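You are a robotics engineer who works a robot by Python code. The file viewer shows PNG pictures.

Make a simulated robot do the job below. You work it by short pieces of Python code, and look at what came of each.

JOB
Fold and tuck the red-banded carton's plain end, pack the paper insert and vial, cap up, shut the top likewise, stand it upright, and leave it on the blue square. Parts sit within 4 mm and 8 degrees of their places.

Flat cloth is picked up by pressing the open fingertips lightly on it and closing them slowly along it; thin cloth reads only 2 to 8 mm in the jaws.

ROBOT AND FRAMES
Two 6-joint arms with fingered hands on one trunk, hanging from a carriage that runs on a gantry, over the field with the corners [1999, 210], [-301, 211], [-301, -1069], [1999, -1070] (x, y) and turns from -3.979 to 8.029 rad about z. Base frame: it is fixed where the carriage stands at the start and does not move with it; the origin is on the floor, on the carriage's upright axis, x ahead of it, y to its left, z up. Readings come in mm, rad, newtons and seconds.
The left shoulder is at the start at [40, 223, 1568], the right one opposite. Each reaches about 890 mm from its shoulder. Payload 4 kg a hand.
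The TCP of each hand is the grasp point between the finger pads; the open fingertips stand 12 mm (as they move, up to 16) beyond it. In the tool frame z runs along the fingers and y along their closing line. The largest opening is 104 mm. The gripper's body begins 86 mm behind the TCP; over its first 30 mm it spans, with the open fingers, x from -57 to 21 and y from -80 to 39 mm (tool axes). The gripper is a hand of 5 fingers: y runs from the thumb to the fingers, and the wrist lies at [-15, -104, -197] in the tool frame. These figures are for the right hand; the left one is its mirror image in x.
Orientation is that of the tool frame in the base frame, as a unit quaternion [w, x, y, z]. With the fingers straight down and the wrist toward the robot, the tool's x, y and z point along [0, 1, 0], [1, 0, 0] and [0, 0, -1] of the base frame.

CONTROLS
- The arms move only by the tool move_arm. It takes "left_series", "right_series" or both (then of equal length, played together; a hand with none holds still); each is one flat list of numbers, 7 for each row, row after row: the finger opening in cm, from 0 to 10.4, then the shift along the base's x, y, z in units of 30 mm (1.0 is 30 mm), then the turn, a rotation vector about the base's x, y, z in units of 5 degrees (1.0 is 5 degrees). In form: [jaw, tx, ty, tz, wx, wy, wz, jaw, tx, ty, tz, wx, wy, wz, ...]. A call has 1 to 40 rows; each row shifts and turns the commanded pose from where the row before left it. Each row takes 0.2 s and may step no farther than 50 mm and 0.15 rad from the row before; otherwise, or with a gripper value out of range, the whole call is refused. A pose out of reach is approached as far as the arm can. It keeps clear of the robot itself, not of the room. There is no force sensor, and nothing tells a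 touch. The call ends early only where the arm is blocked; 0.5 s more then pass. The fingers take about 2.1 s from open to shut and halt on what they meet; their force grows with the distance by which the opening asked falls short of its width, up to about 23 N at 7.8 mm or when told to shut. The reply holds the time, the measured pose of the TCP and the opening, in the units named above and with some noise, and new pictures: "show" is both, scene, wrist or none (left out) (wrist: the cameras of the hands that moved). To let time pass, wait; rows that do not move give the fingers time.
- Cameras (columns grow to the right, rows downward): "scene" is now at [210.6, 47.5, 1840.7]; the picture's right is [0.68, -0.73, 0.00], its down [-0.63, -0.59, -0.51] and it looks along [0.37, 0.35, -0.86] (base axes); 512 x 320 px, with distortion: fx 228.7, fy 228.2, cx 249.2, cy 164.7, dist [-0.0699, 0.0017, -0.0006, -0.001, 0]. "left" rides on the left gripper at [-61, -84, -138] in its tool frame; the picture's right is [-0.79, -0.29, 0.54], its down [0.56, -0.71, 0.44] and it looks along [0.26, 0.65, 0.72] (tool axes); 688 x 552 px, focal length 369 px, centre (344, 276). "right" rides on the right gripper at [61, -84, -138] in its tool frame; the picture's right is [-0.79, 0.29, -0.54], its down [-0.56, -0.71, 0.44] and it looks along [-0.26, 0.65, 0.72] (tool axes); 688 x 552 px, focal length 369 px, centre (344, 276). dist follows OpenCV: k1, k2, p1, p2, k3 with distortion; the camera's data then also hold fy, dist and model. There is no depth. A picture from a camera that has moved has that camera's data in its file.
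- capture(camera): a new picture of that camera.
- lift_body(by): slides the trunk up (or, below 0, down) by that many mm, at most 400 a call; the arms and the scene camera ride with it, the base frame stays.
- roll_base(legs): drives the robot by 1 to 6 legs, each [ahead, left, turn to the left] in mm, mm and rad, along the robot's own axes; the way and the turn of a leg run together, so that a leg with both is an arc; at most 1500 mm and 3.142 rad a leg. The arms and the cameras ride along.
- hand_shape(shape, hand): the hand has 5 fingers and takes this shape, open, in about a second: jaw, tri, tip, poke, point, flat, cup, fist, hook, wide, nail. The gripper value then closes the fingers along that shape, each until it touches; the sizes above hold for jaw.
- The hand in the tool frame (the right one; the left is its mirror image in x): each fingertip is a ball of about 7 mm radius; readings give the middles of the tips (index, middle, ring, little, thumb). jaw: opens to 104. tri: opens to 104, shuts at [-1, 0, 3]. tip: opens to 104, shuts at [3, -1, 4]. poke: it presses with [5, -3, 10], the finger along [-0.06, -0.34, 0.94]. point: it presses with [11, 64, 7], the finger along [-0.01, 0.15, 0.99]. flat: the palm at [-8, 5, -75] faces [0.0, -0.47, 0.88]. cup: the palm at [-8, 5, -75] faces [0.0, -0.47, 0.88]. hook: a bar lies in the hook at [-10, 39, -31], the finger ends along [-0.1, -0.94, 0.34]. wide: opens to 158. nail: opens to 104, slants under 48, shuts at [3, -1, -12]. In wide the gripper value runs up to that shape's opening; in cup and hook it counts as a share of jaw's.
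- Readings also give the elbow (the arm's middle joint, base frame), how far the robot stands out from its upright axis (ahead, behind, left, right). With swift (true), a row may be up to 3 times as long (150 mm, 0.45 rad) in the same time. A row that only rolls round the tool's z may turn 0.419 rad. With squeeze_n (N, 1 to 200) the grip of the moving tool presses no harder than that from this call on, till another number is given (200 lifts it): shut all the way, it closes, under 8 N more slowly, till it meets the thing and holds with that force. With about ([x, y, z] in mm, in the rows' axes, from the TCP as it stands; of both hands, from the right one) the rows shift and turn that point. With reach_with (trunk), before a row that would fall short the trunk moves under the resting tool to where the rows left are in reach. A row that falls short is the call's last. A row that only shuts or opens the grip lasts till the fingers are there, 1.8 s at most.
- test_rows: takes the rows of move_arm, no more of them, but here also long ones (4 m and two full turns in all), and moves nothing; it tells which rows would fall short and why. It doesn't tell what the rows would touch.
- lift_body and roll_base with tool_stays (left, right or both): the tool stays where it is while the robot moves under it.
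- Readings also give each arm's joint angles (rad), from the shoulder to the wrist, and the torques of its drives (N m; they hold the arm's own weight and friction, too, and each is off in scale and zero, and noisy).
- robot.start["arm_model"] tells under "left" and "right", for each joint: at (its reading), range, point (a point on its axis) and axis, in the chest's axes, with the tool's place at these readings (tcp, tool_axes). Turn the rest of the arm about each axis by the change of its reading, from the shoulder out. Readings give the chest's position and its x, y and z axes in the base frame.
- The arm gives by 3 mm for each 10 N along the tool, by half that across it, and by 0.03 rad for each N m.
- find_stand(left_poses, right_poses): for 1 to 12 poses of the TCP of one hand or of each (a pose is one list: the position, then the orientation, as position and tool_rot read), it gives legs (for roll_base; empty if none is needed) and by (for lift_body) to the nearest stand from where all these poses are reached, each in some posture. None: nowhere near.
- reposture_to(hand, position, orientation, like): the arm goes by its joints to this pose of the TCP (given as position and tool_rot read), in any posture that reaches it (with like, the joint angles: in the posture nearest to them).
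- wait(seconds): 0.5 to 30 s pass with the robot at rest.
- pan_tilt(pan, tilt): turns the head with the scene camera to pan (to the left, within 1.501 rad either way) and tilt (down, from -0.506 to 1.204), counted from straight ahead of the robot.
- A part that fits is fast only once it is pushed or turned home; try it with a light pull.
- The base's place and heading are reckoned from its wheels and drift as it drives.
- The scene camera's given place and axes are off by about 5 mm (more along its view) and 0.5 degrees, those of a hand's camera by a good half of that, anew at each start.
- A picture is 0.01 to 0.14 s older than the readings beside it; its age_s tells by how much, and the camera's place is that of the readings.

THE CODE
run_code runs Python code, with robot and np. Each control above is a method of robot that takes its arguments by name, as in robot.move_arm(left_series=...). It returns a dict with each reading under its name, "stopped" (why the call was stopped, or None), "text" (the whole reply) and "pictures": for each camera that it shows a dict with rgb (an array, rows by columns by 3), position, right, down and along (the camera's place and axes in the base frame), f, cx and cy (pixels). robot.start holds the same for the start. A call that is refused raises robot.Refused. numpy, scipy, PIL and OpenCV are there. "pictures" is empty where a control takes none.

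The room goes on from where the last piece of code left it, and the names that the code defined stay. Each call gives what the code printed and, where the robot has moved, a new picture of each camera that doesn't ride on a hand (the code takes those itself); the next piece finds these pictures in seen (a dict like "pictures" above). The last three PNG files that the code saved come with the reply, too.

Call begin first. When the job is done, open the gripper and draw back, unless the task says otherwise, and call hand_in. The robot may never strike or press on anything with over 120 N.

Request:
begin()

```text
The code runs in /workdir/runs/start0.
clock: 0.0
left_position: [390.6, 341.3, 1117.7]
left_tool_rot: [-0.001, 0.707, 0.708, 0.0]
left_gripper_width: 104.0
left_shape: jaw
left_fingertips: [[-10.7, 58.6, 2.9], [10.0, 58.7, 5.0], [30.8, 59.3, 0.4], [55.2, 55.4, -17.3], [0.1, -59.3, 2.1]]
left_joint angles: [-0.297, 0.379, 0.0, 2.173, 0.234, -1.206, 0.227]
left_joint torques: [4.54, 5.96, 0.31, 7.0, -1.01, 0.7, 0.07]
left_elbow: [-24.1, 349.0, 1254.2]
right_position: [624.0, -42.2, 990.5]
right_tool_rot: [0.001, 0.708, 0.706, 0.0]
right_gripper_width: 103.5
right_shape: jaw
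right_fingertips: [[10.6, 57.7, 3.0], [-10.2, 58.7, 3.7], [-30.7, 58.9, 0.4], [-55.3, 55.2, -18.3], [0.0, -59.4, 1.9]]
right_joint angles: [0.529, -0.183, 0.0, 0.817, 2.861, 0.716, -2.948]
right_joint torques: [16.48, -3.84, 0.09, 7.57, 0.8, -0.7, -0.01]
right_elbow: [234.8, -159.4, 1293.4]
trunk travel left (down, up): [-741.0, 59.0]
robot x, y, heading: [-0.7, 1.9, -0.001]
stands out: [700.0, 94.0, 417.0, 288.0]
chest position: [-1.6, 0.0, 1568.7]
chest axes: [[1.0, 0.0, 0.0], [0.0, 1.0, 0.0], [0.0, 0.0, 1.0]]
head pan, tilt: [0.754, 1.033]
at 0 s; pictures: scene
```

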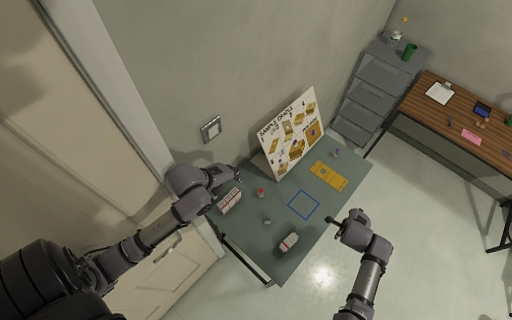

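```python
from PIL import Image
import cv2, json
s=robot.start
for k,v in s.items():
    if k!='pictures': print(k, v if k!='text' else '')
def save(p,name,scale=1):
    im=Image.fromarray(np.asarray(p['rgb']).astype(np.uint8))
    if scale!=1: im=im.resize((int(im.width*scale),int(im.height*scale)),Image.LANCZOS)
    im.save(name)
p=s['pictures']['scene']
print({k:v for k,v in p.items() if k!='rgb'})
save(p,'scene0.png',3)
for c in ['left','right']:
    r=robot.capture(camera=c)
    print(r.keys())
    save(r['pictures'][c],c+'0.png')
    print({k:v for k,v in r['pictures'][c].items() if k!='rgb'})
```

```text
stopped None
text 
clock 0.0
left_position [390.6, 341.3, 1117.7]
left_tool_rot [-0.001, 0.707, 0.708, 0.0]
left_gripper_width 104.0
left_shape jaw
left_fingertips [[-10.7, 58.6, 2.9], [10.0, 58.7, 5.0], [30.8, 59.3, 0.4], [55.2, 55.4, -17.3], [0.1, -59.3, 2.1]]
left_joint angles [-0.297, 0.379, 0.0, 2.173, 0.234, -1.206, 0.227]
left_joint torques [4.54, 5.96, 0.31, 7.0, -1.01, 0.7, 0.07]
left_elbow [-24.1, 349.0, 1254.2]
right_position [624.0, -42.2, 990.5]
right_tool_rot [0.001, 0.708, 0.706, 0.0]
right_gripper_width 103.5
right_shape jaw
right_fingertips [[10.6, 57.7, 3.0], [-10.2, 58.7, 3.7], [-30.7, 58.9, 0.4], [-55.3, 55.2, -18.3], [0.0, -59.4, 1.9]]
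right_joint angles [0.529, -0.183, 0.0, 0.817, 2.861, 0.716, -2.948]
right_joint torques [16.48, -3.84, 0.09, 7.57, 0.8, -0.7, -0.01]
right_elbow [234.8, -159.4, 1293.4]
trunk travel left (down, up) [-741.0, 59.0]
robot x, y, heading [-0.7, 1.9, -0.001]
stands out [700.0, 94.0, 417.0, 288.0]
chest position [-1.6, 0.0, 1568.7]
chest axes [[1.0, 0.0, 0.0], [0.0, 1.0, 0.0], [0.0, 0.0, 1.0]]
head pan, tilt [0.754, 1.033]
arm_model {'left': {'at': [-0.29671, 0.37821, 0.0, 2.17363, 0.2344, -1.20602, 0.22602], 'range': [[-1.15192, 2.96706], [-0.40143, 2.56563], [0.0, 0.0], [0.03491, 2.51327], [-2.86234, 2.86234], [-2.00713, 2.00713], [-3.00197, 3.00197]], 'point': [[40.0, 152.3, 0.0], [40.0, 223.0, 0.0], [12.0, 261.1, -91.7], [-24.5, 350.1, -314.7], [78.2, 338.6, -315.8], [287.2, 355.6, -252.1], [320.3, 355.6, -296.1]], 'axis': [[0.0, -1.0, 0.0], [0.9563, 0.0, -0.2923], [0.0, 0.0, 0.0], [-0.1079, -0.9293, -0.3531], [-0.9418, 0.2094, -0.2631], [-0.179, -0.9746, -0.1349], [-0.6018, 0.0, 0.7986]], 'slides': [False, False, False, False, False, False, False], 'tcp': [391.6, 340.6, -449.4], 'tool_axes': [[0.0, 1.0, 0.0], [1.0, 0.0, 0.0], [0.0, 0.0, -1.0]]}, 'right': {'at': [0.52814, -0.18256, 0.0, 0.81629, 2.8599, 0.71611, -2.94838], 'range': [[-1.15192, 2.96706], [-0.40143, 2.56563], [0.0, 0.0], [0.03491, 2.51327], [-2.86234, 2.86234], [-2.00713, 2.00713], [-3.00197, 3.00197]], 'point': [[40.0, -152.4, 0.0], [40.0, -223.0, 0.0], [91.2, -204.3, -87.7], [236.7, -160.5, -277.0], [325.5, -144.2, -327.4], [519.4, -56.7, -379.8], [552.5, -56.9, -423.7]], 'axis': [[0.0, -1.0, 0.0], [-0.8637, 0.0, -0.5039], [0.0, 0.0, 0.0], [0.0915, -0.9834, -0.1568], [0.9688, 0.1243, -0.2146], [-0.1519, 0.9814, -0.1173], [0.6022, -0.0022, -0.7984]], 'slides': [False, False, False, False, False, False, False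], 'tcp': [624.0, -42.2, -577.1], 'tool_axes': [[0.0014, 1.0, -0.0018], [1.0, -0.0014, 0.0004], [0.0004, -0.0018, -1.0]]}}
{'position': array([ 210.6,   47.5, 1840.7]), 'right': array([ 0.6842, -0.7293,  0.    ]), 'down': array([-0.6266, -0.5879, -0.5117]), 'along': array([ 0.3731,  0.3501, -0.8592]), 'f': 228.7, 'cx': 249.2, 'cy': 164.7, 'fy': 228.2, 'dist': array([-0.0699,  0.0017, -0.0006, -0.001 ,  0.    ]), 'model': 'radial', 'age_s': 0.044}
dict_keys(['stopped', 'text', 'taken', 'pictures'])
{'position': array([ 307.2,  279.5, 1256.4]), 'right': array([-0.2893, -0.7889, -0.5423]), 'down': array([-0.7068,  0.5581, -0.4347]), 'along': array([ 0.6455,  0.2575, -0.719 ]), 'f': 368.8, 'cx': 344.0, 'cy': 276.0, 'age_s': 0.027}
dict_keys(['stopped', 'text', 'taken', 'pictures'])
{'position': array([ 540.2,   18. , 1127.6]), 'right': array([ 0.2879, -0.7889,  0.543 ]), 'down': array([-0.7066, -0.5576, -0.4356]), 'along': array([ 0.6465, -0.2583, -0.7179]), 'f': 368.8, 'cx': 344.0, 'cy': 276.0, 'age_s': 0.036}
at 0 s; pictures: scene0.png, left0.png, right0.png
```

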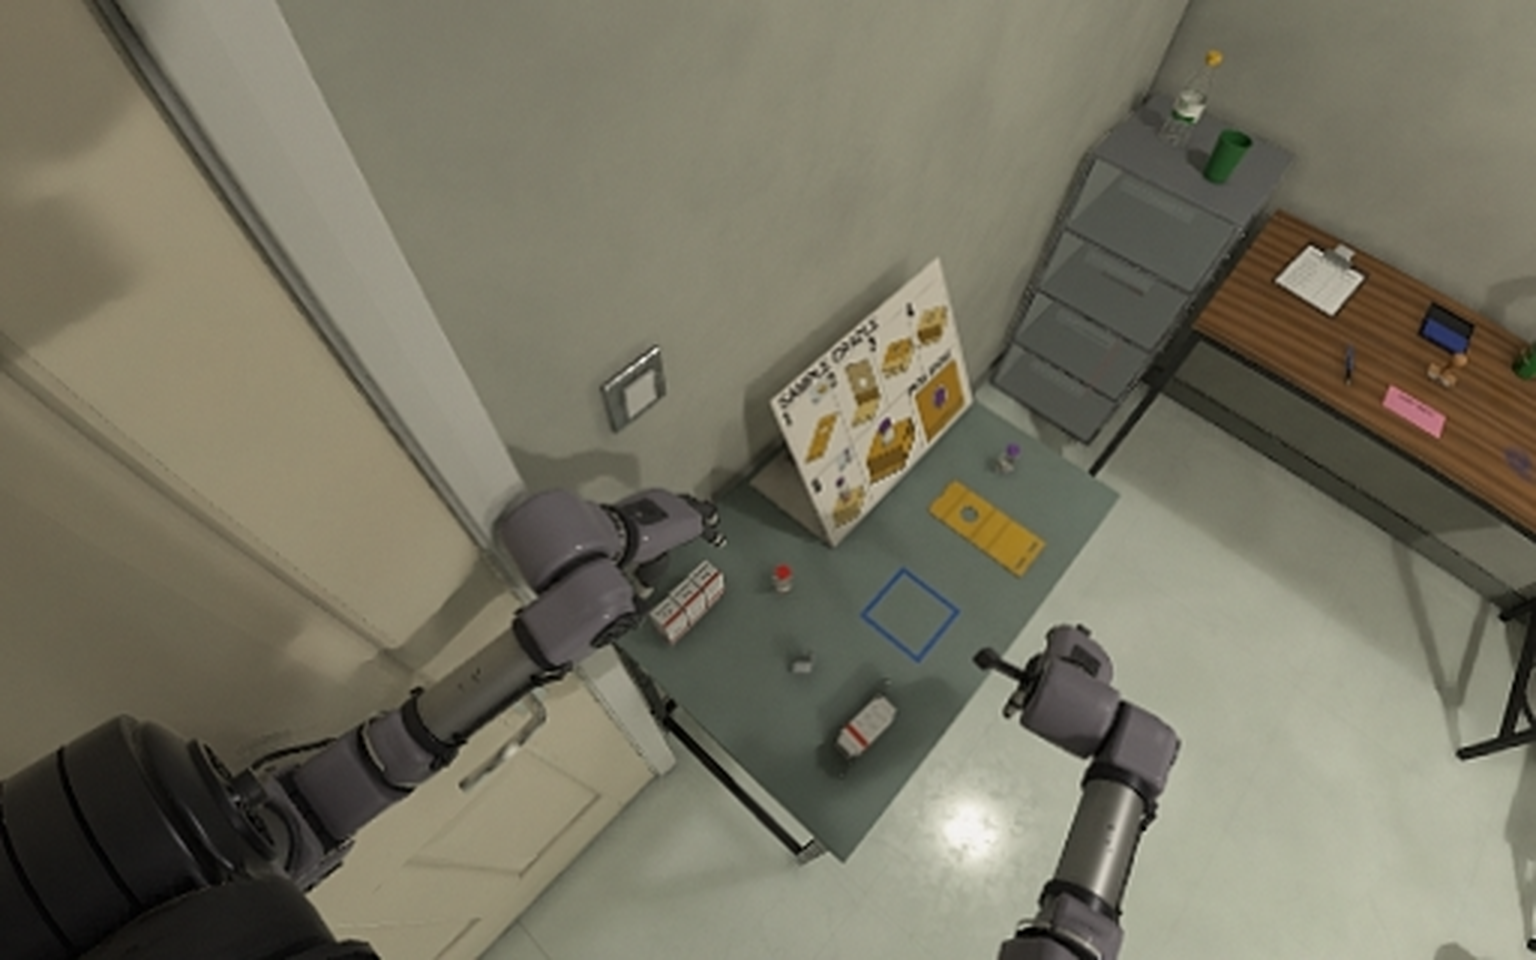

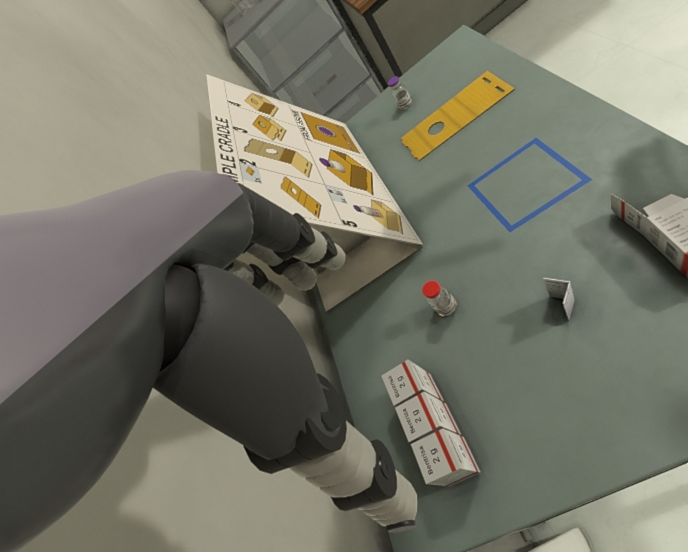

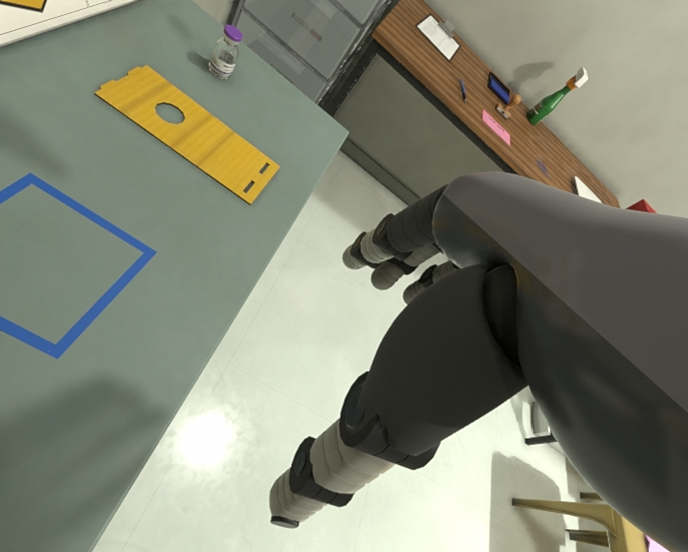

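```python
from scipy.spatial.transform import Rotation as Rot
np.set_printoptions(precision=3,suppress=True,linewidth=150)
def ray(p,u,v):
    x=(u-p['cx'])/p['f']; y=(v-p['cy'])/p.get('fy',p['f'])
    if p.get('dist') is not None:
        K=np.array([[p['f'],0,p['cx']],[0,p.get('fy',p['f']),p['cy']],[0,0,1.]])
        x,y=cv2.undistortPoints(np.array([[[u,v]]],float),K,np.array(p['dist'],float))[0,0]
    d=x*np.array(p['right'])+y*np.array(p['down'])+np.array(p['along'])
    return np.array(p['position'],float),d/np.linalg.norm(d)
def onz(p,u,v,z):
    o,d=ray(p,u,v); return o+d*(z-o[2])/d[2]
def onplane(p,u,v,P,n):
    o,d=ray(p,u,v); return o+d*np.dot(np.array(P)-o,n)/np.dot(d,n)
def proj(p,P):
    P=np.array(P,float); q=P-np.array(p['position'])
    x=q@np.array(p['right']);y=q@np.array(p['down']);z=q@np.array(p['along'])
    x=x/z;y=y/z
    if p.get('dist') is not None:
        k1,k2,p1,p2,k3=p['dist']; r2=x*x+y*y; f=1+k1*r2+k2*r2*r2+k3*r2**3
        x,y=x*f+2*p1*x*y+p2*(r2+2*x*x), y*f+p1*(r2+2*y*y)+2*p2*x*y
    return np.stack([p['f']*x+p['cx'],p.get('fy',p['f'])*y+p['cy']],-1)
def tri(*obs):
    A=np.zeros((3,3));b=np.zeros(3);rs=[]
    for p,u,v in obs:
        o,d=ray(p,u,v);M=np.eye(3)-np.outer(d,d);A+=M;b+=M@o;rs.append((o,M))
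    X=np.linalg.solve(A,b)
    return X,[round(float(np.linalg.norm(M@(X-o))),1) for o,M in rs]
def cap(c): return robot.capture(camera=c)['pictures'][c]
L0=cap('left');R0=cap('right');S0=s['pictures']['scene']
print(tri((L0,536,139),(R0,30,173)))
print(tri((L0,591,180),(R0,157,252)))
print(tri((L0,536,139),(R0,157,252)))
print(tri((L0,591,180),(R0,58,358)))
print(tri((L0,469,185),(R0,30,173)))
print(tri((L0,465,26),(R0,349,131)))
print(tri((L0,393,80),(R0,233,32)))
```

```text
(array([647.842, 128.376, 903.587]), [17.4, 17.4])
(array([678.678,  70.848, 781.432]), [50.5, 50.5])
(array([729.883,  79.52 , 789.832]), [1.6, 1.6])
(array([612.237,  80.158, 791.878]), [0.3, 0.3])
(array([725.532, 194.649, 797.304]), [1.4, 1.4])
(array([1100.008,  -12.081,  797.537]), [4.2, 4.2])
(array([1008.751,  176.773,  856.836]), [0.2, 0.2])
at 0 s; pictures: none, as the robot has not moved
```

```python
def topview(p,z,x0,x1,y0,y1,s=1.0,grid=50):
    # image right = +x, up = +y
    xs=np.arange(x0,x1,1/s); ys=np.arange(y1,y0,-1/s)
    X,Y=np.meshgrid(xs,ys); P=np.stack([X,Y,np.full_like(X,z)],-1)
    uv=proj(p,P).astype(np.float32)
    im=cv2.remap(np.asarray(p['rgb']).astype(np.uint8),uv[...,0],uv[...,1],cv2.INTER_CUBIC)
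    if grid:
        for x in range(int(np.ceil(x0/grid))*grid,int(x1),grid):
            u=int((x-x0)*s); cv2.line(im,(u,0),(u,8),(255,255,0),1); cv2.putText(im,str(x),(u+2,20),0,0.4,(255,255,0),1)
        for y in range(int(np.ceil(y0/grid))*grid,int(y1),grid):
            v=int((y1-y)*s); cv2.line(im,(0,v),(8,v),(255,255,0),1); cv2.putText(im,str(y),(10,v+4),0,0.4,(255,255,0),1)
    return im
Image.fromarray(topview(S0,793,200,1200,-150,550,1.2)).save('t1.png')
Image.fromarray(topview(L0,793,200,1200,-150,550,1.2)).save('t2.png')
```

```text
at 0 s; pictures: t1.png, t2.png
```

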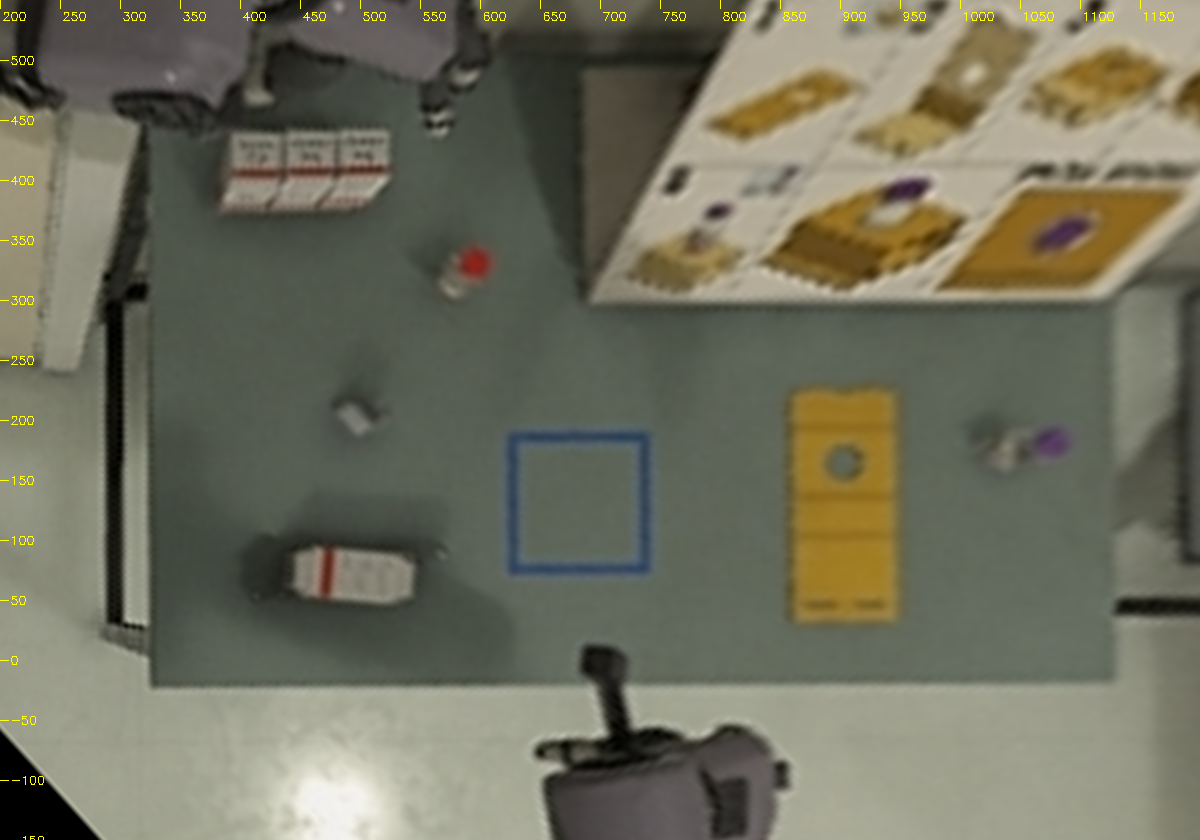

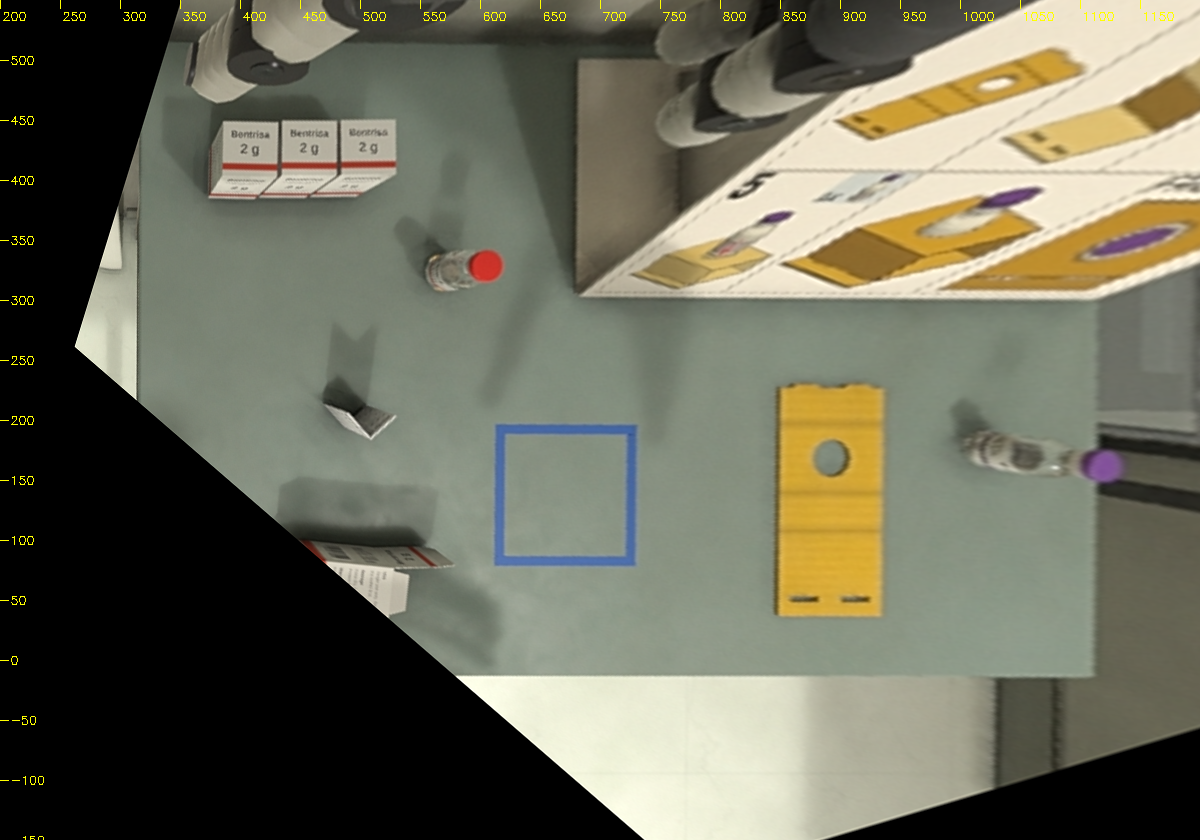

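```python
ST=dict(s)
def upd(r):
    global ST
    for k,v in r.items():
        if k not in('pictures',): ST[k]=v
    if r.get('stopped'): print('STOPPED:',r['stopped'])
    return r
def q2R(q): return Rot.from_quat([q[1],q[2],q[3],q[0]]).as_matrix()
def R2q(R):
    q=Rot.from_matrix(R).as_quat(); return [float(q[3]),float(q[0]),float(q[1]),float(q[2])]
def pose(h): return np.array(ST[h+'_position'],float),q2R(ST[h+'_tool_rot'])
CMD={h:pose(h) for h in('left','right')}
JAW={'left':10.4,'right':10.4}
def sync(h=None):
    for k in ([h] if h else ['left','right']): CMD[k]=pose(k)
def mkrows(p0,R0_,p1,R1,j0,j1,step=30.,astep=0.12,n=None):
    dp=np.array(p1,float)-p0; rv=Rot.from_matrix(R1@R0_.T).as_rotvec()
    if n is None: n=max(1,int(np.ceil(np.linalg.norm(dp)/step)),int(np.ceil(np.linalg.norm(rv)/astep)))
    return [[j1]+list(dp/n/30)+list(np.degrees(rv)/n/5) for i in range(n)]
def flat(rows): return [float(x) for r in rows for x in r]
def rep(h):
    p,R=pose(h); pc,Rc=CMD[h]
    print(h,'pos',p,'err',p-pc,'aerr',np.degrees(Rot.from_matrix(R@Rc.T).as_rotvec()).round(1),'w',ST[h+'_gripper_width'],'t',ST['clock'])
def path(h,wps,jaw=None,step=30.,astep=0.12,quiet=False,**kw):
    # wps: list of (p,R) or (p,R,jaw)
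    p0,R0_=CMD[h]; rows=[]; ends=[]
    for w in wps:
        p1=p0 if w[0] is None else np.array(w[0],float); R1=R0_ if w[1] is None else w[1]
        if len(w)>2 and w[2] is not None: JAW[h]=w[2]
        elif jaw is not None: JAW[h]=jaw
        rows+=mkrows(p0,R0_,p1,R1,JAW[h],JAW[h],step,astep); p0,R0_=p1,R1
    r=None
    for i in range(0,len(rows),40):
        r=upd(robot.move_arm(**{h+'_series':flat(rows[i:i+40])},**kw))
        if r.get('stopped'):
            print(r['text'][:600]); sync(h); rep(h); return r
    CMD[h]=(p0,R0_)
    if not quiet: rep(h)
    return r
def go(h,p=None,R=None,jaw=None,**kw): return path(h,[(p,R)],jaw=jaw,**kw)
def test(h,wps):
    p0,R0_=CMD[h]; rows=[]
    for w in wps:
        p1=p0 if w[0] is None else np.array(w[0],float); R1=R0_ if w[1] is None else w[1]
        rows+=mkrows(p0,R0_,p1,R1,JAW[h],JAW[h],150,0.4); p0,R0_=p1,R1
    r=robot.test_rows(**{h+'_series':flat(rows)}); return r['text']
def Rz(a): return Rot.from_euler('z',a,degrees=True).as_matrix()
def Rx(a): return Rot.from_euler('x',a,degrees=True).as_matrix()
def Ry(a): return Rot.from_euler('y',a,degrees=True).as_matrix()
RD=np.array([[0,1,0],[1,0,0],[0,0,-1.]])
print(test('right',[([430,-10,960],RD)]))
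r=go('right',[430,-10,960],RD)
print(r['text'])
R1=cap('right'); save(R1,'r.png',2)
```

```text
right hand would fall short: row 1, 2 (row 1: the arm would meet the robot's body; short by 59.0 mm and 0.0 rad; no clear posture reaches the last pose from here; it does with the tool turned by [0.524, 0.0, 0.0] rad about the base axes; with reach_with the robot looks for a place from which the rows are in reach)
right fingertips at the last pose, as now bent (base frame): [[488.0, 1.0, 958.0], [489.0, -20.0, 957.0], [489.0, -41.0, 961.0], [485.0, -65.0, 979.0], [371.0, -10.0, 959.0]]
right pos [584.3 -35.5 985.9] err [154.3 -25.5  25.9] aerr [-0.1 -0.1 -0.2] w 103.7 t 0.9
clock: 0.9
left_position: [390.8, 341.3, 1117.8]
left_tool_rot: [-0.001, 0.707, 0.708, 0.0]
left_gripper_width: 104.0
left_shape: jaw
left_fingertips: [[-10.7, 58.6, 2.9], [10.0, 58.7, 5.0], [30.8, 59.3, 0.4], [55.2, 55.4, -17.3], [0.1, -59.3, 2.1]]
left_joint angles: [-0.297, 0.379, 0.0, 2.173, 0.234, -1.206, 0.227]
left_joint torques: [4.32, 5.47, 0.26, 7.07, -1.08, 0.7, 0.03]
left_elbow: [-22.7, 351.9, 1255.5]
right_position: [584.3, -35.5, 985.9]
right_tool_rot: [0.001, 0.708, 0.706, 0.0]
right_gripper_width: 103.7
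right_shape: jaw
right_fingertips: [[10.6, 57.7, 3.0], [-10.2, 58.7, 3.7], [-30.7, 58.9, 0.4], [-55.3, 55.2, -18.3], [0.0, -59.4, 1.9]]
right_joint angles: [0.367, -0.215, 0.0, 1.04, 2.843, 0.775, -2.985]
right_joint torques: [14.77, -4.33, 0.09, 7.05, 0.91, -0.62, -0.01]
right_elbow: [187.8, -152.9, 1263.9]
right hand out of reach, approached as far as the arm can: row 2 (row 2: the arm would meet the robot's body; short by 14.0 mm and 0.0 rad)
right joints allow a turn about the tool's z of: [0.0, 0.0]
trunk travel left (down, up): [-741.0, 59.0]
robot x, y, heading: [-0.7, 1.9, -0.001]
stands out: [660.0, 94.0, 417.0, 289.0]
chest position: [-1.5, 0.0, 1568.7]
chest axes: [[1.0, 0.0, 0.0001], [0.0, 1.0, 0.0], [-0.0001, 0.0, 1.0]]
head pan, tilt: [0.754, 1.033]
at 1 s; pictures: scene, r.png
```

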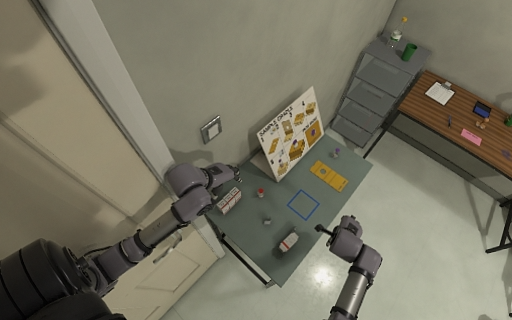

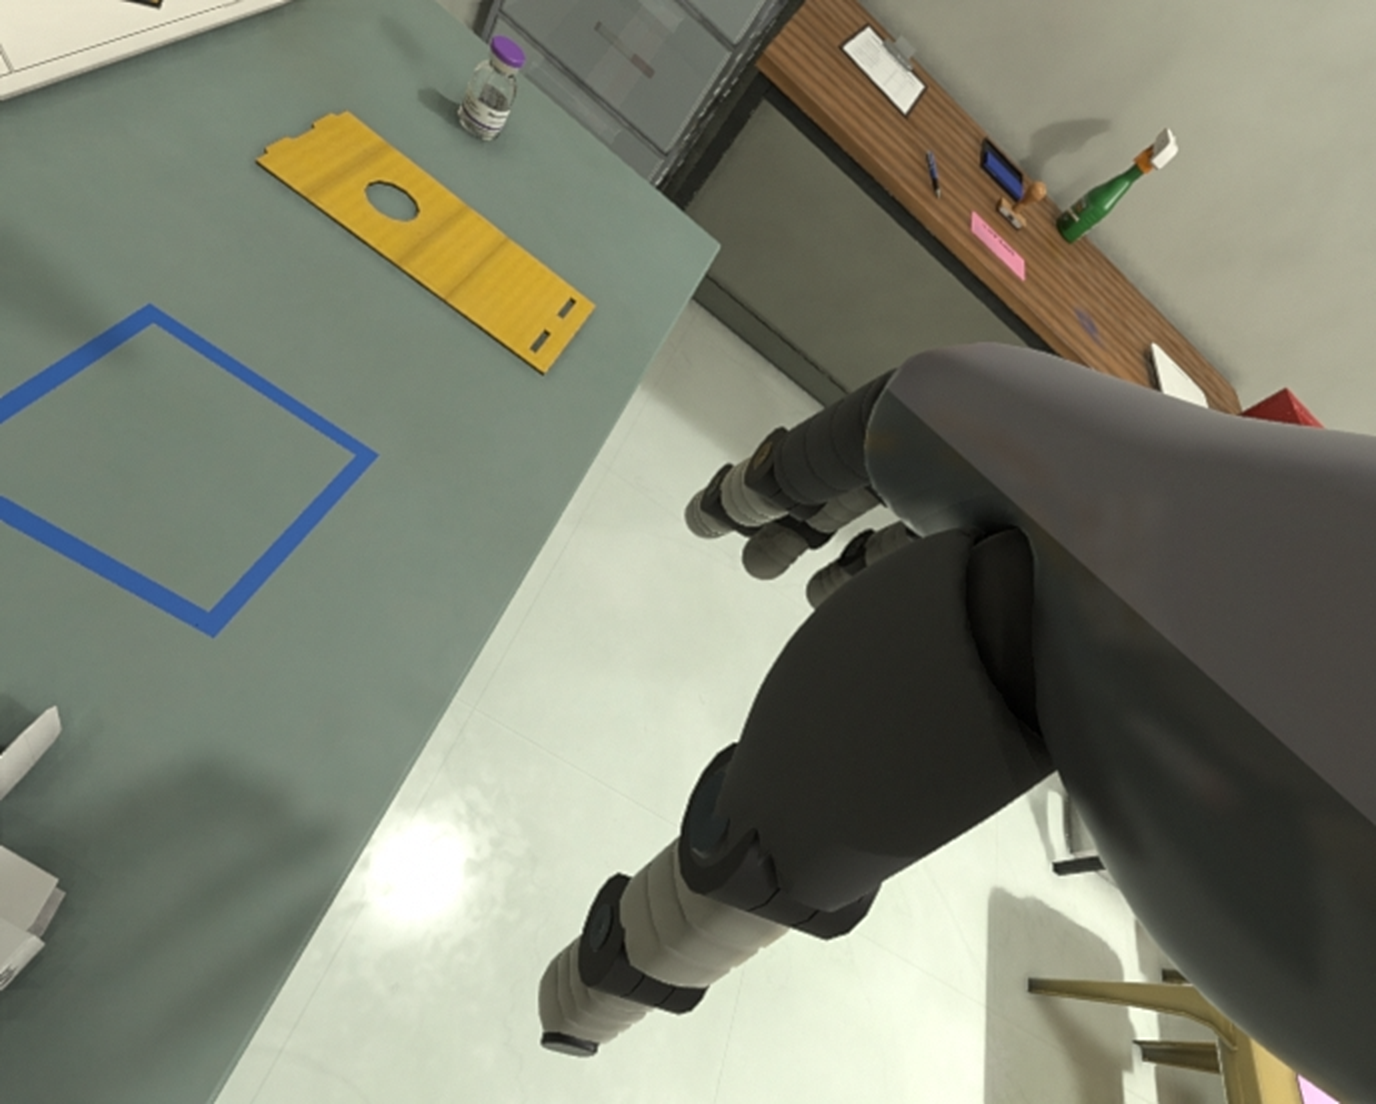

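```python
sync()
ims=[]
for pan,tilt in [(0,0.7),(-1.2,0.7),(1.5,0.9),(0,1.2)]:
    r=upd(robot.pan_tilt(pan=pan,tilt=tilt)); ims.append(np.asarray(r['pictures']['scene']['rgb']))
Image.fromarray(np.vstack([np.hstack(ims[:2]),np.hstack(ims[2:])]).astype(np.uint8)).resize((1536,960)).save('look.png')
AM=s['arm_model']
def fk(h,q,full=False):
    m=AM[h]; T=np.eye(4); pts=[]
    for i in range(7):
        a=np.array(m['axis'][i],float); P=np.array(m['point'][i],float)
        pts.append(T[:3,:3]@P+T[:3,3])
        if i==2: continue
        a/=np.linalg.norm(a)
        R=Rot.from_rotvec(a*(q[i]-m['at'][i])).as_matrix()
        M=np.eye(4);M[:3,:3]=R;M[:3,3]=P-R@P; T=T@M
    p=T[:3,:3]@np.array(m['tcp'])+T[:3,3]; R=T[:3,:3]@np.array(m['tool_axes']).T
    return (p,R,pts) if full else (p,R)
p,R=fk('right',ST['right_joint angles']); print(p+ST['chest position'],R,pose('right'))
```

```text
[582.484 -33.968 986.062] [[ 0.001  1.    -0.   ]
 [ 1.    -0.001 -0.001]
 [-0.001 -0.    -1.   ]] (array([584.3, -35.6, 985.9]), array([[ 0.003,  1.   ,  0.001],
       [ 1.   , -0.003, -0.001],
       [-0.001,  0.001, -1.   ]]))
at 9 s; pictures: scene, look.png
```

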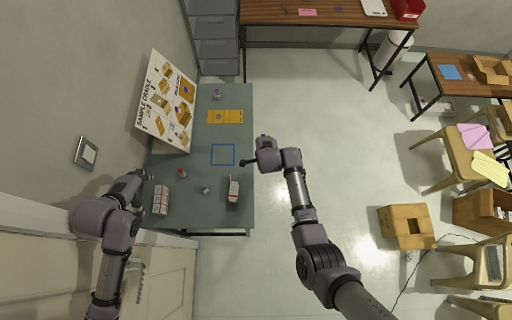

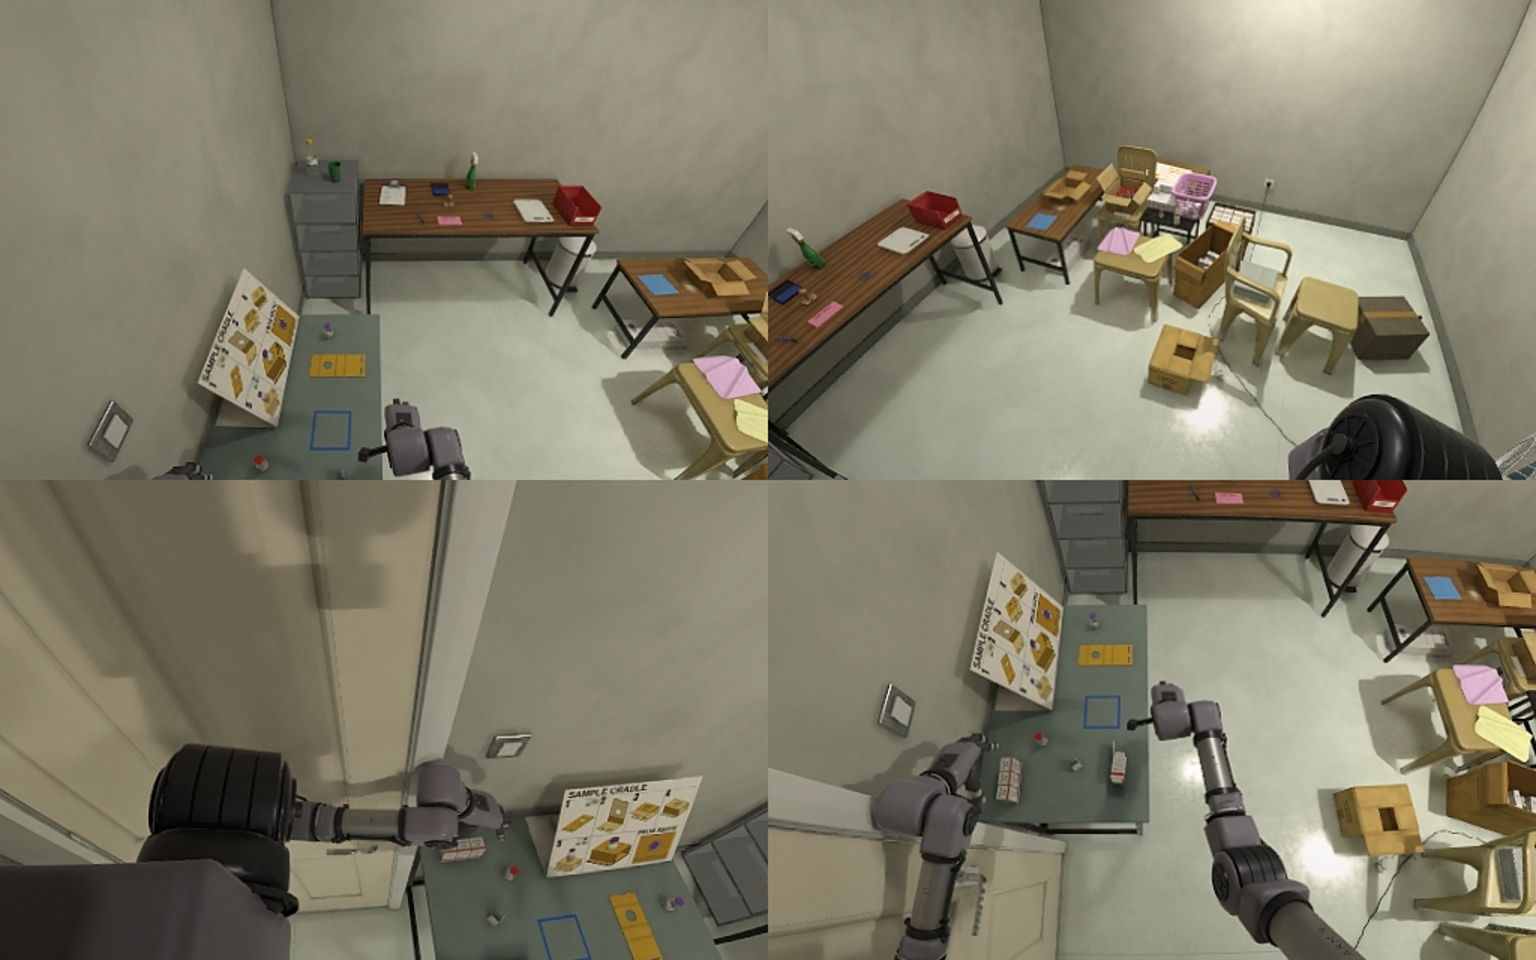

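```python
r=upd(robot.roll_base(legs=[[0,-420,0],[500,0,0],[0,0,np.pi/2]]))
print(r['text']); sync()
r=upd(robot.pan_tilt(pan=0,tilt=1.2)); save(r['pictures']['scene'],'sc.png',3)
```

```text
clock: 18.1
left_position: [155.7, -46.6, 1118.7]
left_tool_rot: [0.0, -0.013, 1.0, 0.0]
left_gripper_width: 104.0
left_shape: jaw
left_fingertips: [[-10.7, 58.6, 2.9], [10.0, 58.7, 5.0], [30.8, 59.3, 0.4], [55.2, 55.4, -17.3], [0.1, -59.3, 2.1]]
left_joint angles: [-0.297, 0.379, 0.0, 2.173, 0.234, -1.206, 0.227]
left_joint torques: [4.96, 5.46, 0.24, 7.0, -1.08, 0.62, 0.03]
left_elbow: [157.6, -462.8, 1254.4]
right_position: [527.3, 155.2, 986.1]
right_tool_rot: [0.001, -0.011, 1.0, 0.0]
right_gripper_width: 103.7
right_shape: jaw
right_fingertips: [[10.6, 57.7, 3.0], [-10.2, 58.7, 3.7], [-30.7, 58.9, 0.4], [-55.3, 55.2, -18.3], [0.0, -59.4, 1.9]]
right_joint angles: [0.368, -0.215, 0.0, 1.038, 2.843, 0.777, -2.985]
right_joint torques: [13.93, -4.35, 0.3, 7.43, 0.92, -0.77, -0.04]
right_elbow: [652.7, -237.2, 1262.2]
trunk travel left (down, up): [-741.0, 59.0]
robot x, y, heading: [506.8, -426.5, 1.591]
stands out: [660.0, 94.0, 417.0, 289.0]
chest position: [507.0, -429.5, 1568.1]
chest axes: [[-0.0244, 0.9997, 0.0], [-0.9997, -0.0244, -0.0001], [-0.0001, 0.0, 1.0]]
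head pan, tilt: [0.002, 1.201]
at 19 s; pictures: scene, sc.png
```

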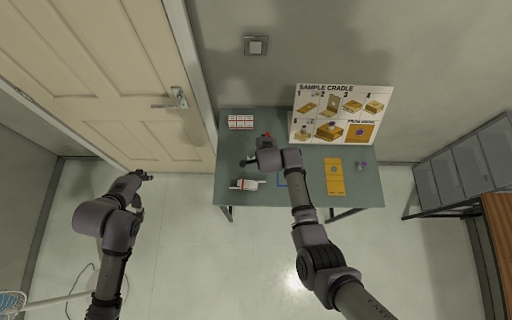

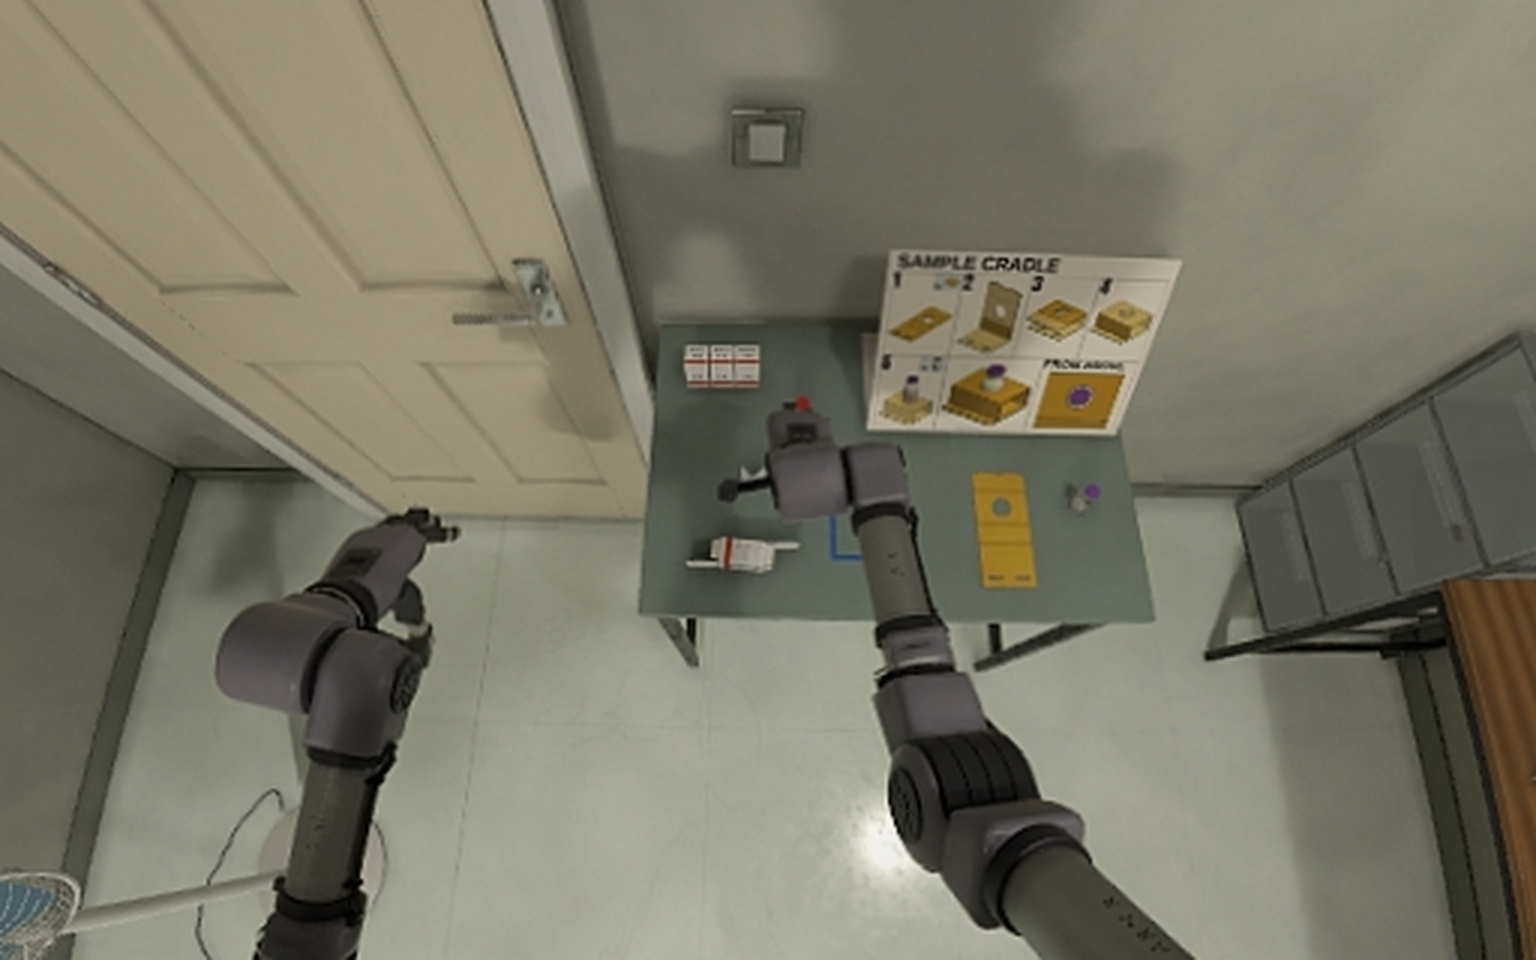

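```python
from scipy.optimize import least_squares
def chest(): return np.array(ST['chest position'],float),np.array(ST['chest axes'],float).T
def fkw(h,q,ch=None):
    c,C=ch or chest(); p,R,pts=fk(h,q,True); return c+C@p,C@R,[c+C@x for x in pts]
IDX=[0,1,3,4,5,6]
def _fkj(h,q):
    m=AM[h]; Rm=np.eye(3); t=np.zeros(3); ax=[];ps=[]
    for i in IDX:
        a=AXS[h][i]; P=PTS[h][i]
        ax.append(Rm@a); ps.append(Rm@P+t)
        th=q[i]-m['at'][i]; K=np.array([[0,-a[2],a[1]],[a[2],0,-a[0]],[-a[1],a[0],0]])
        R=np.eye(3)+np.sin(th)*K+(1-np.cos(th))*K@K
        t=Rm@(P-R@P)+t; Rm=Rm@R
    p=Rm@np.array(m['tcp'])+t; R=Rm@np.array(m['tool_axes']).T
    ax=np.array(ax);ps=np.array(ps)
    return p,R,np.vstack([np.cross(ax,p-ps).T,300*ax.T])
AXS={h:[np.array(a,float)/max(1e-9,np.linalg.norm(a)) for a in AM[h]['axis']] for h in AM}
PTS={h:[np.array(a,float) for a in AM[h]['point']] for h in AM}
def ik(h,p,R,q0=None,ch=None,it=60):
    c,C=ch or chest(); pt=C.T@(np.array(p,float)-c); Rt=C.T@R
    q=np.array(ST[h+'_joint angles'] if q0 is None else q0,float); rg=np.array(AM[h]['range'])
    for k in range(it):
        pp,RR,J=_fkj(h,q); e=np.r_[pt-pp,300*Rot.from_matrix(Rt@RR.T).as_rotvec()]
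        if np.linalg.norm(e)<0.1: break
        dq=np.linalg.solve(J.T@J+100*np.eye(6),J.T@e); m=np.abs(dq).max()
        if m>0.4: dq*=0.4/m
        q[IDX]+=dq; q=np.clip(q,rg[:,0],rg[:,1])
    return q,float(np.linalg.norm(e))
def margin(h,q):
    rg=np.array(AM[h]['range'])[IDX]; q=np.array(q)[IDX]; return float(np.minimum(q-rg[:,0],rg[:,1]-q).min())
def ikall(h,p,R,ch=None):
    out=[]
    for q5,q6,q7 in [(0,-1,0),(0,1,0),(1.5,-1,-1.5),(-1.5,-1,1.5),(1.5,1,-1.5),(-1.5,1,1.5),(1.5,1,1.5),(-1.5,-1,-1.5),(1.5,-1,1.5),(-1.5,1,-1.5)]:
        q,e=ik(h,p,R,[0.3,0.3,0,1.3,q5,q6,q7],ch)
        if e<1 and not any(np.abs(q-o).max()<0.05 for o in out): out.append(q)
    return out
RF=Rz(90)@RD
print(RF)
for q in ikall('right',[600,20,990],RF): print(q,margin('right',q))
for q in ikall('left',[400,20,990],RF): print(q,margin('left',q))
def path(h,wps,jaw=None,step=30.,astep=0.12,quiet=False,**kw):
    p0,R0_=CMD[h]; rows=[]
    for w in wps:
        p1=p0 if w[0] is None else np.array(w[0],float); R1=R0_ if w[1] is None else w[1]
        if len(w)>2 and w[2] is not None: JAW[h]=w[2]
        elif jaw is not None: JAW[h]=jaw
        rows+=mkrows(p0,R0_,p1,R1,JAW[h],JAW[h],step,astep); p0,R0_=p1,R1
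    r=None
    for i in range(0,len(rows),40):
        r=upd(robot.move_arm(**{h+'_series':flat(rows[i:i+40])},**kw))
        bad=[l for l in r['text'].split('\n') if 'out of reach' in l or 'blocked' in l or 'short' in l]
        if r.get('stopped') or bad:
            print('!!',bad); rep(h); sync(h); r['bad']=True; return r
    CMD[h]=(p0,R0_)
    if not quiet: rep(h)
    return r
def repost(h,p,R,like=None):
    kw={} if like is None else {'like':[float(x) for x in like]}
    r=upd(robot.reposture_to(hand=h,position=[float(x) for x in p],orientation=R2q(R),**kw)); CMD[h]=(np.array(p,float),R); rep(h); print(ST[h+'_joint angles']); return r
```

```text
[[-1.  0.  0.]
 [ 0.  1.  0.]
 [ 0.  0. -1.]]
at 19 s; pictures: none, as the robot has not moved
```

```python
print(chest())
print(fkw('right',ST['right_joint angles'])[:2],pose('right'))
print(ik('right',*pose('right')))
print(ik('right',[600,20,990],RF))
print(ik('right',[600,20,990],RF,[0.3,0.3,0,1.3,0,-1,0]))
```

```text
(array([ 506.9, -429.5, 1568.1]), array([[-0.025, -1.   ,  0.   ],
       [ 1.   , -0.025,  0.   ],
       [ 0.   ,  0.   ,  1.   ]]))
(array([527.964, 155.416, 985.111]), array([[-1.   , -0.023,  0.003],
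       [-0.023,  1.   , -0.   ],
       [-0.003, -0.   , -1.   ]])) (array([527.2, 155.1, 986. ]), array([[-1.   , -0.022,  0.002],
       [-0.022,  1.   ,  0.   ],
       [-0.002, -0.   , -1.   ]]))
(array([ 0.366, -0.215,  0.   ,  1.043,  2.841,  0.78 , -2.984]), 0.00595054213802199)
(array([-0.111, -0.125,  0.   ,  1.661,  2.862,  0.897, -3.002]), 43.97726054471986)
(array([-0.1  , -0.401,  0.   ,  1.523, -0.49 , -0.783,  0.064]), 29.20727500929854)
at 19 s; pictures: none, as the robot has not moved
```

```python
CAMT={'right':(np.array([61,-84,-138.]),np.array([[-0.79,0.29,-0.54],[-0.56,-0.71,0.44],[-0.26,0.65,0.72]])),
      'left':(np.array([-61,-84,-138.]),np.array([[-0.79,-0.29,0.54],[0.56,-0.71,0.44],[0.26,0.65,0.72]]))}
def lookpose(h,T,R,dist,px=None):
    c,A=CAMT[h]
    if px is None: px=(200,250) if h=='right' else (488,250)
    d=A[0]*(px[0]-344)/369+A[1]*(px[1]-276)/369+A[2]; d/=np.linalg.norm(d)
    return np.array(T,float)-R@(c+d*dist), R@d
S1=r['pictures']['scene']
print(onz(S1,742/3,553/3,830))
T=[490,80,815]
for h,sg in(('right',1),('left',-1)):
  for yaw in (0,30,60,90):
    R=Rz(sg*yaw)@RF
    p,d=lookpose(h,T,R,300)
    print(h,yaw,p,d,[ (q.round(2),round(margin(h,q),2)) for q in ikall(h,p,R)])
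```

```text
[485.129  77.794 830.   ]
right 0 [575.425   0.649 927.439] [-0.081  0.545 -0.835] []
right 30 [603.656  53.993 927.439] [-0.343  0.431 -0.835] [(array([ 0.09, -0.24,  0.  ,  1.26,  0.11, -0.8 , -0.6 ]), 0.16), (array([ 0.1 ,  0.01,  0.  ,  1.13, -2.67,  0.71,  2.36]), 0.19)]
right 60 [601.433 114.305 927.439] [-0.512  0.202 -0.835] [(array([ 0.46, -0.12,  0.  ,  0.82,  0.52, -0.97, -1.22]), 0.28), (array([ 0.5 ,  0.04,  0.  ,  0.5 , -2.3 ,  0.82,  1.57]), 0.44)]
right 90 [569.351 165.425 927.439] [-0.545 -0.081 -0.835] []
left 0 [404.575   0.649 927.439] [ 0.081  0.545 -0.835] [(array([-0.09, -0.39,  0.  ,  1.3 , -0.51, -0.59,  0.15]), 0.01)]
left 30 [376.344  53.993 927.439] [ 0.343  0.431 -0.835] [(array([ 0.12, -0.2 ,  0.  ,  1.25,  0.18, -0.83, -0.67]), 0.2), (array([ 0.13,  0.03,  0.  ,  1.09, -2.6 ,  0.72,  2.27]), 0.27)]
left 60 [378.567 114.305 927.439] [ 0.512  0.202 -0.835] [(array([ 0.51, -0.1 ,  0.  ,  0.74,  0.56, -0.98, -1.29]), 0.3), (array([ 0.56,  0.05,  0.  ,  0.38, -2.26,  0.83,  1.47]), 0.34)]
left 90 [410.649 165.425 927.439] [ 0.545 -0.081 -0.835] []
at 19 s; pictures: none, as the robot has not moved
```

```python
print(test('right',[([750,-30,1100],RF)]))
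go('right',[750,-30,1100],RF)
R=Rz(30)@RF
qs=ikall('right',[700,-30,1100],R); print(qs)
repost('right',[700,-30,1100],R,like=qs[0])
print(test('left',[([300,-30,1100],Rz(-30)@RF)]))
go('left',[300,-30,1100],Rz(-30)@RF)
```

```text
right hand would fall short: row 1, 2, 3 (row 1: the arm would meet the robot's body; short by 101.0 mm and 0.0 rad; another posture of the arm reaches the last pose; with reach_with the robot looks for a place from which the rows are in reach)
right fingertips at the last pose, as now bent (base frame): [[739.0, 28.0, 1097.0], [760.0, 29.0, 1096.0], [781.0, 29.0, 1100.0], [805.0, 25.0, 1118.0], [750.0, -89.0, 1098.0]]
!! ["right hand out of reach, approached as far as the arm can: row 1 (row 1: the arm would meet the robot's body; short by 24.0 mm and 0.0 rad)"]
right pos [528.7 151.6 987.1] err [ 1.4 -3.6  1. ] aerr [0.1 0.  0. ] w 103.7 t 19.8
[array([-0.179, -0.081,  0.   ,  2.145,  0.236, -1.401, -0.509]), array([-0.173,  0.419,  0.   ,  1.966, -2.501,  1.151,  2.776])]
right pos [ 700.2  -30.4 1100.1] err [ 0.2 -0.4  0.1] aerr [-0.   0.1  0.3] w 103.8 t 23.8
[-0.176, -0.077, 0.0, 2.143, 0.243, -1.403, -0.51]
every row is in reach
left fingertips at the last pose, as now bent (base frame): [[339.0, 14.0, 1097.0], [322.0, 26.0, 1096.0], [304.0, 36.0, 1100.0], [281.0, 45.0, 1118.0], [271.0, -81.0, 1098.0]]
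left pos [ 301.   -31.2 1101.2] err [ 1.  -1.2  1.2] aerr [ 0.3  0.2 -0.1] w 104.0 t 25.3
at 25 s; pictures: scene
```

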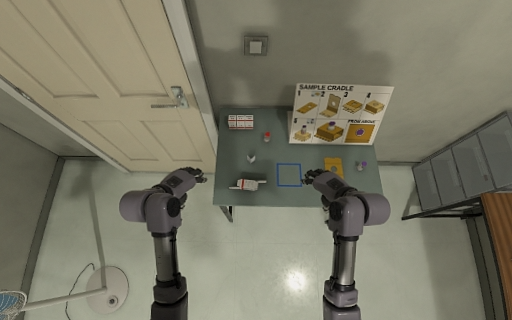

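```python
r=upd(robot.lift_body(by=-130)); sync(); print(ST['chest position'],pose('left')[0],pose('right')[0])
T=[490,80,815]
R=Rz(50)@RF; p,d=lookpose('right',T,R,270); print(p,test('right',[(p,R)]))
go('right',p,R)
A1=cap('right'); save(A1,'r.png',2)
R=Rz(-50)@RF; p,d=lookpose('left',[470,80,815],R,270); print(p,test('left',[(p,R)]))
go('left',p,R)
A2=cap('left'); save(A2,'l.png',2)
```

```text
[506.5, -430.4, 1438.5] [302.1 -31.9 972.8] [699.4 -30.7 971.6]
[591.613 103.063 902.395] right hand would fall short: row 2 (row 2: the arm would meet the robot's body; short by 64.0 mm and 0.122 rad; another posture of the arm reaches the last pose; with reach_with the robot looks for a place from which the rows are in reach)
right fingertips at the last pose, as now bent (base frame): [[541.0, 133.0, 898.0], [554.0, 149.0, 897.0], [567.0, 166.0, 901.0], [586.0, 181.0, 919.0], [637.0, 66.0, 899.0]]
!! ["right hand out of reach, approached as far as the arm can: row 6 (row 6: the arm would meet the robot's body; short by 26.0 mm and 0.052 rad)"]
right pos [624.2  65.9 923.5] err [-75.2  96.6 -48.1] aerr [-0.2 -0.2 14.2] w 103.8 t 29.0
[368.387 103.063 902.395] every row is in reach
left fingertips at the last pose, as now bent (base frame): [[420.0, 132.0, 897.0], [407.0, 148.0, 896.0], [394.0, 165.0, 900.0], [375.0, 181.0, 918.0], [323.0, 65.0, 899.0]]
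left pos [367.8 101.6 898. ] err [-0.587 -1.463 -4.395] aerr [-0.2  0.1 -0.2] w 104.0 t 30.7
at 31 s; pictures: scene, r.png, l.png
```

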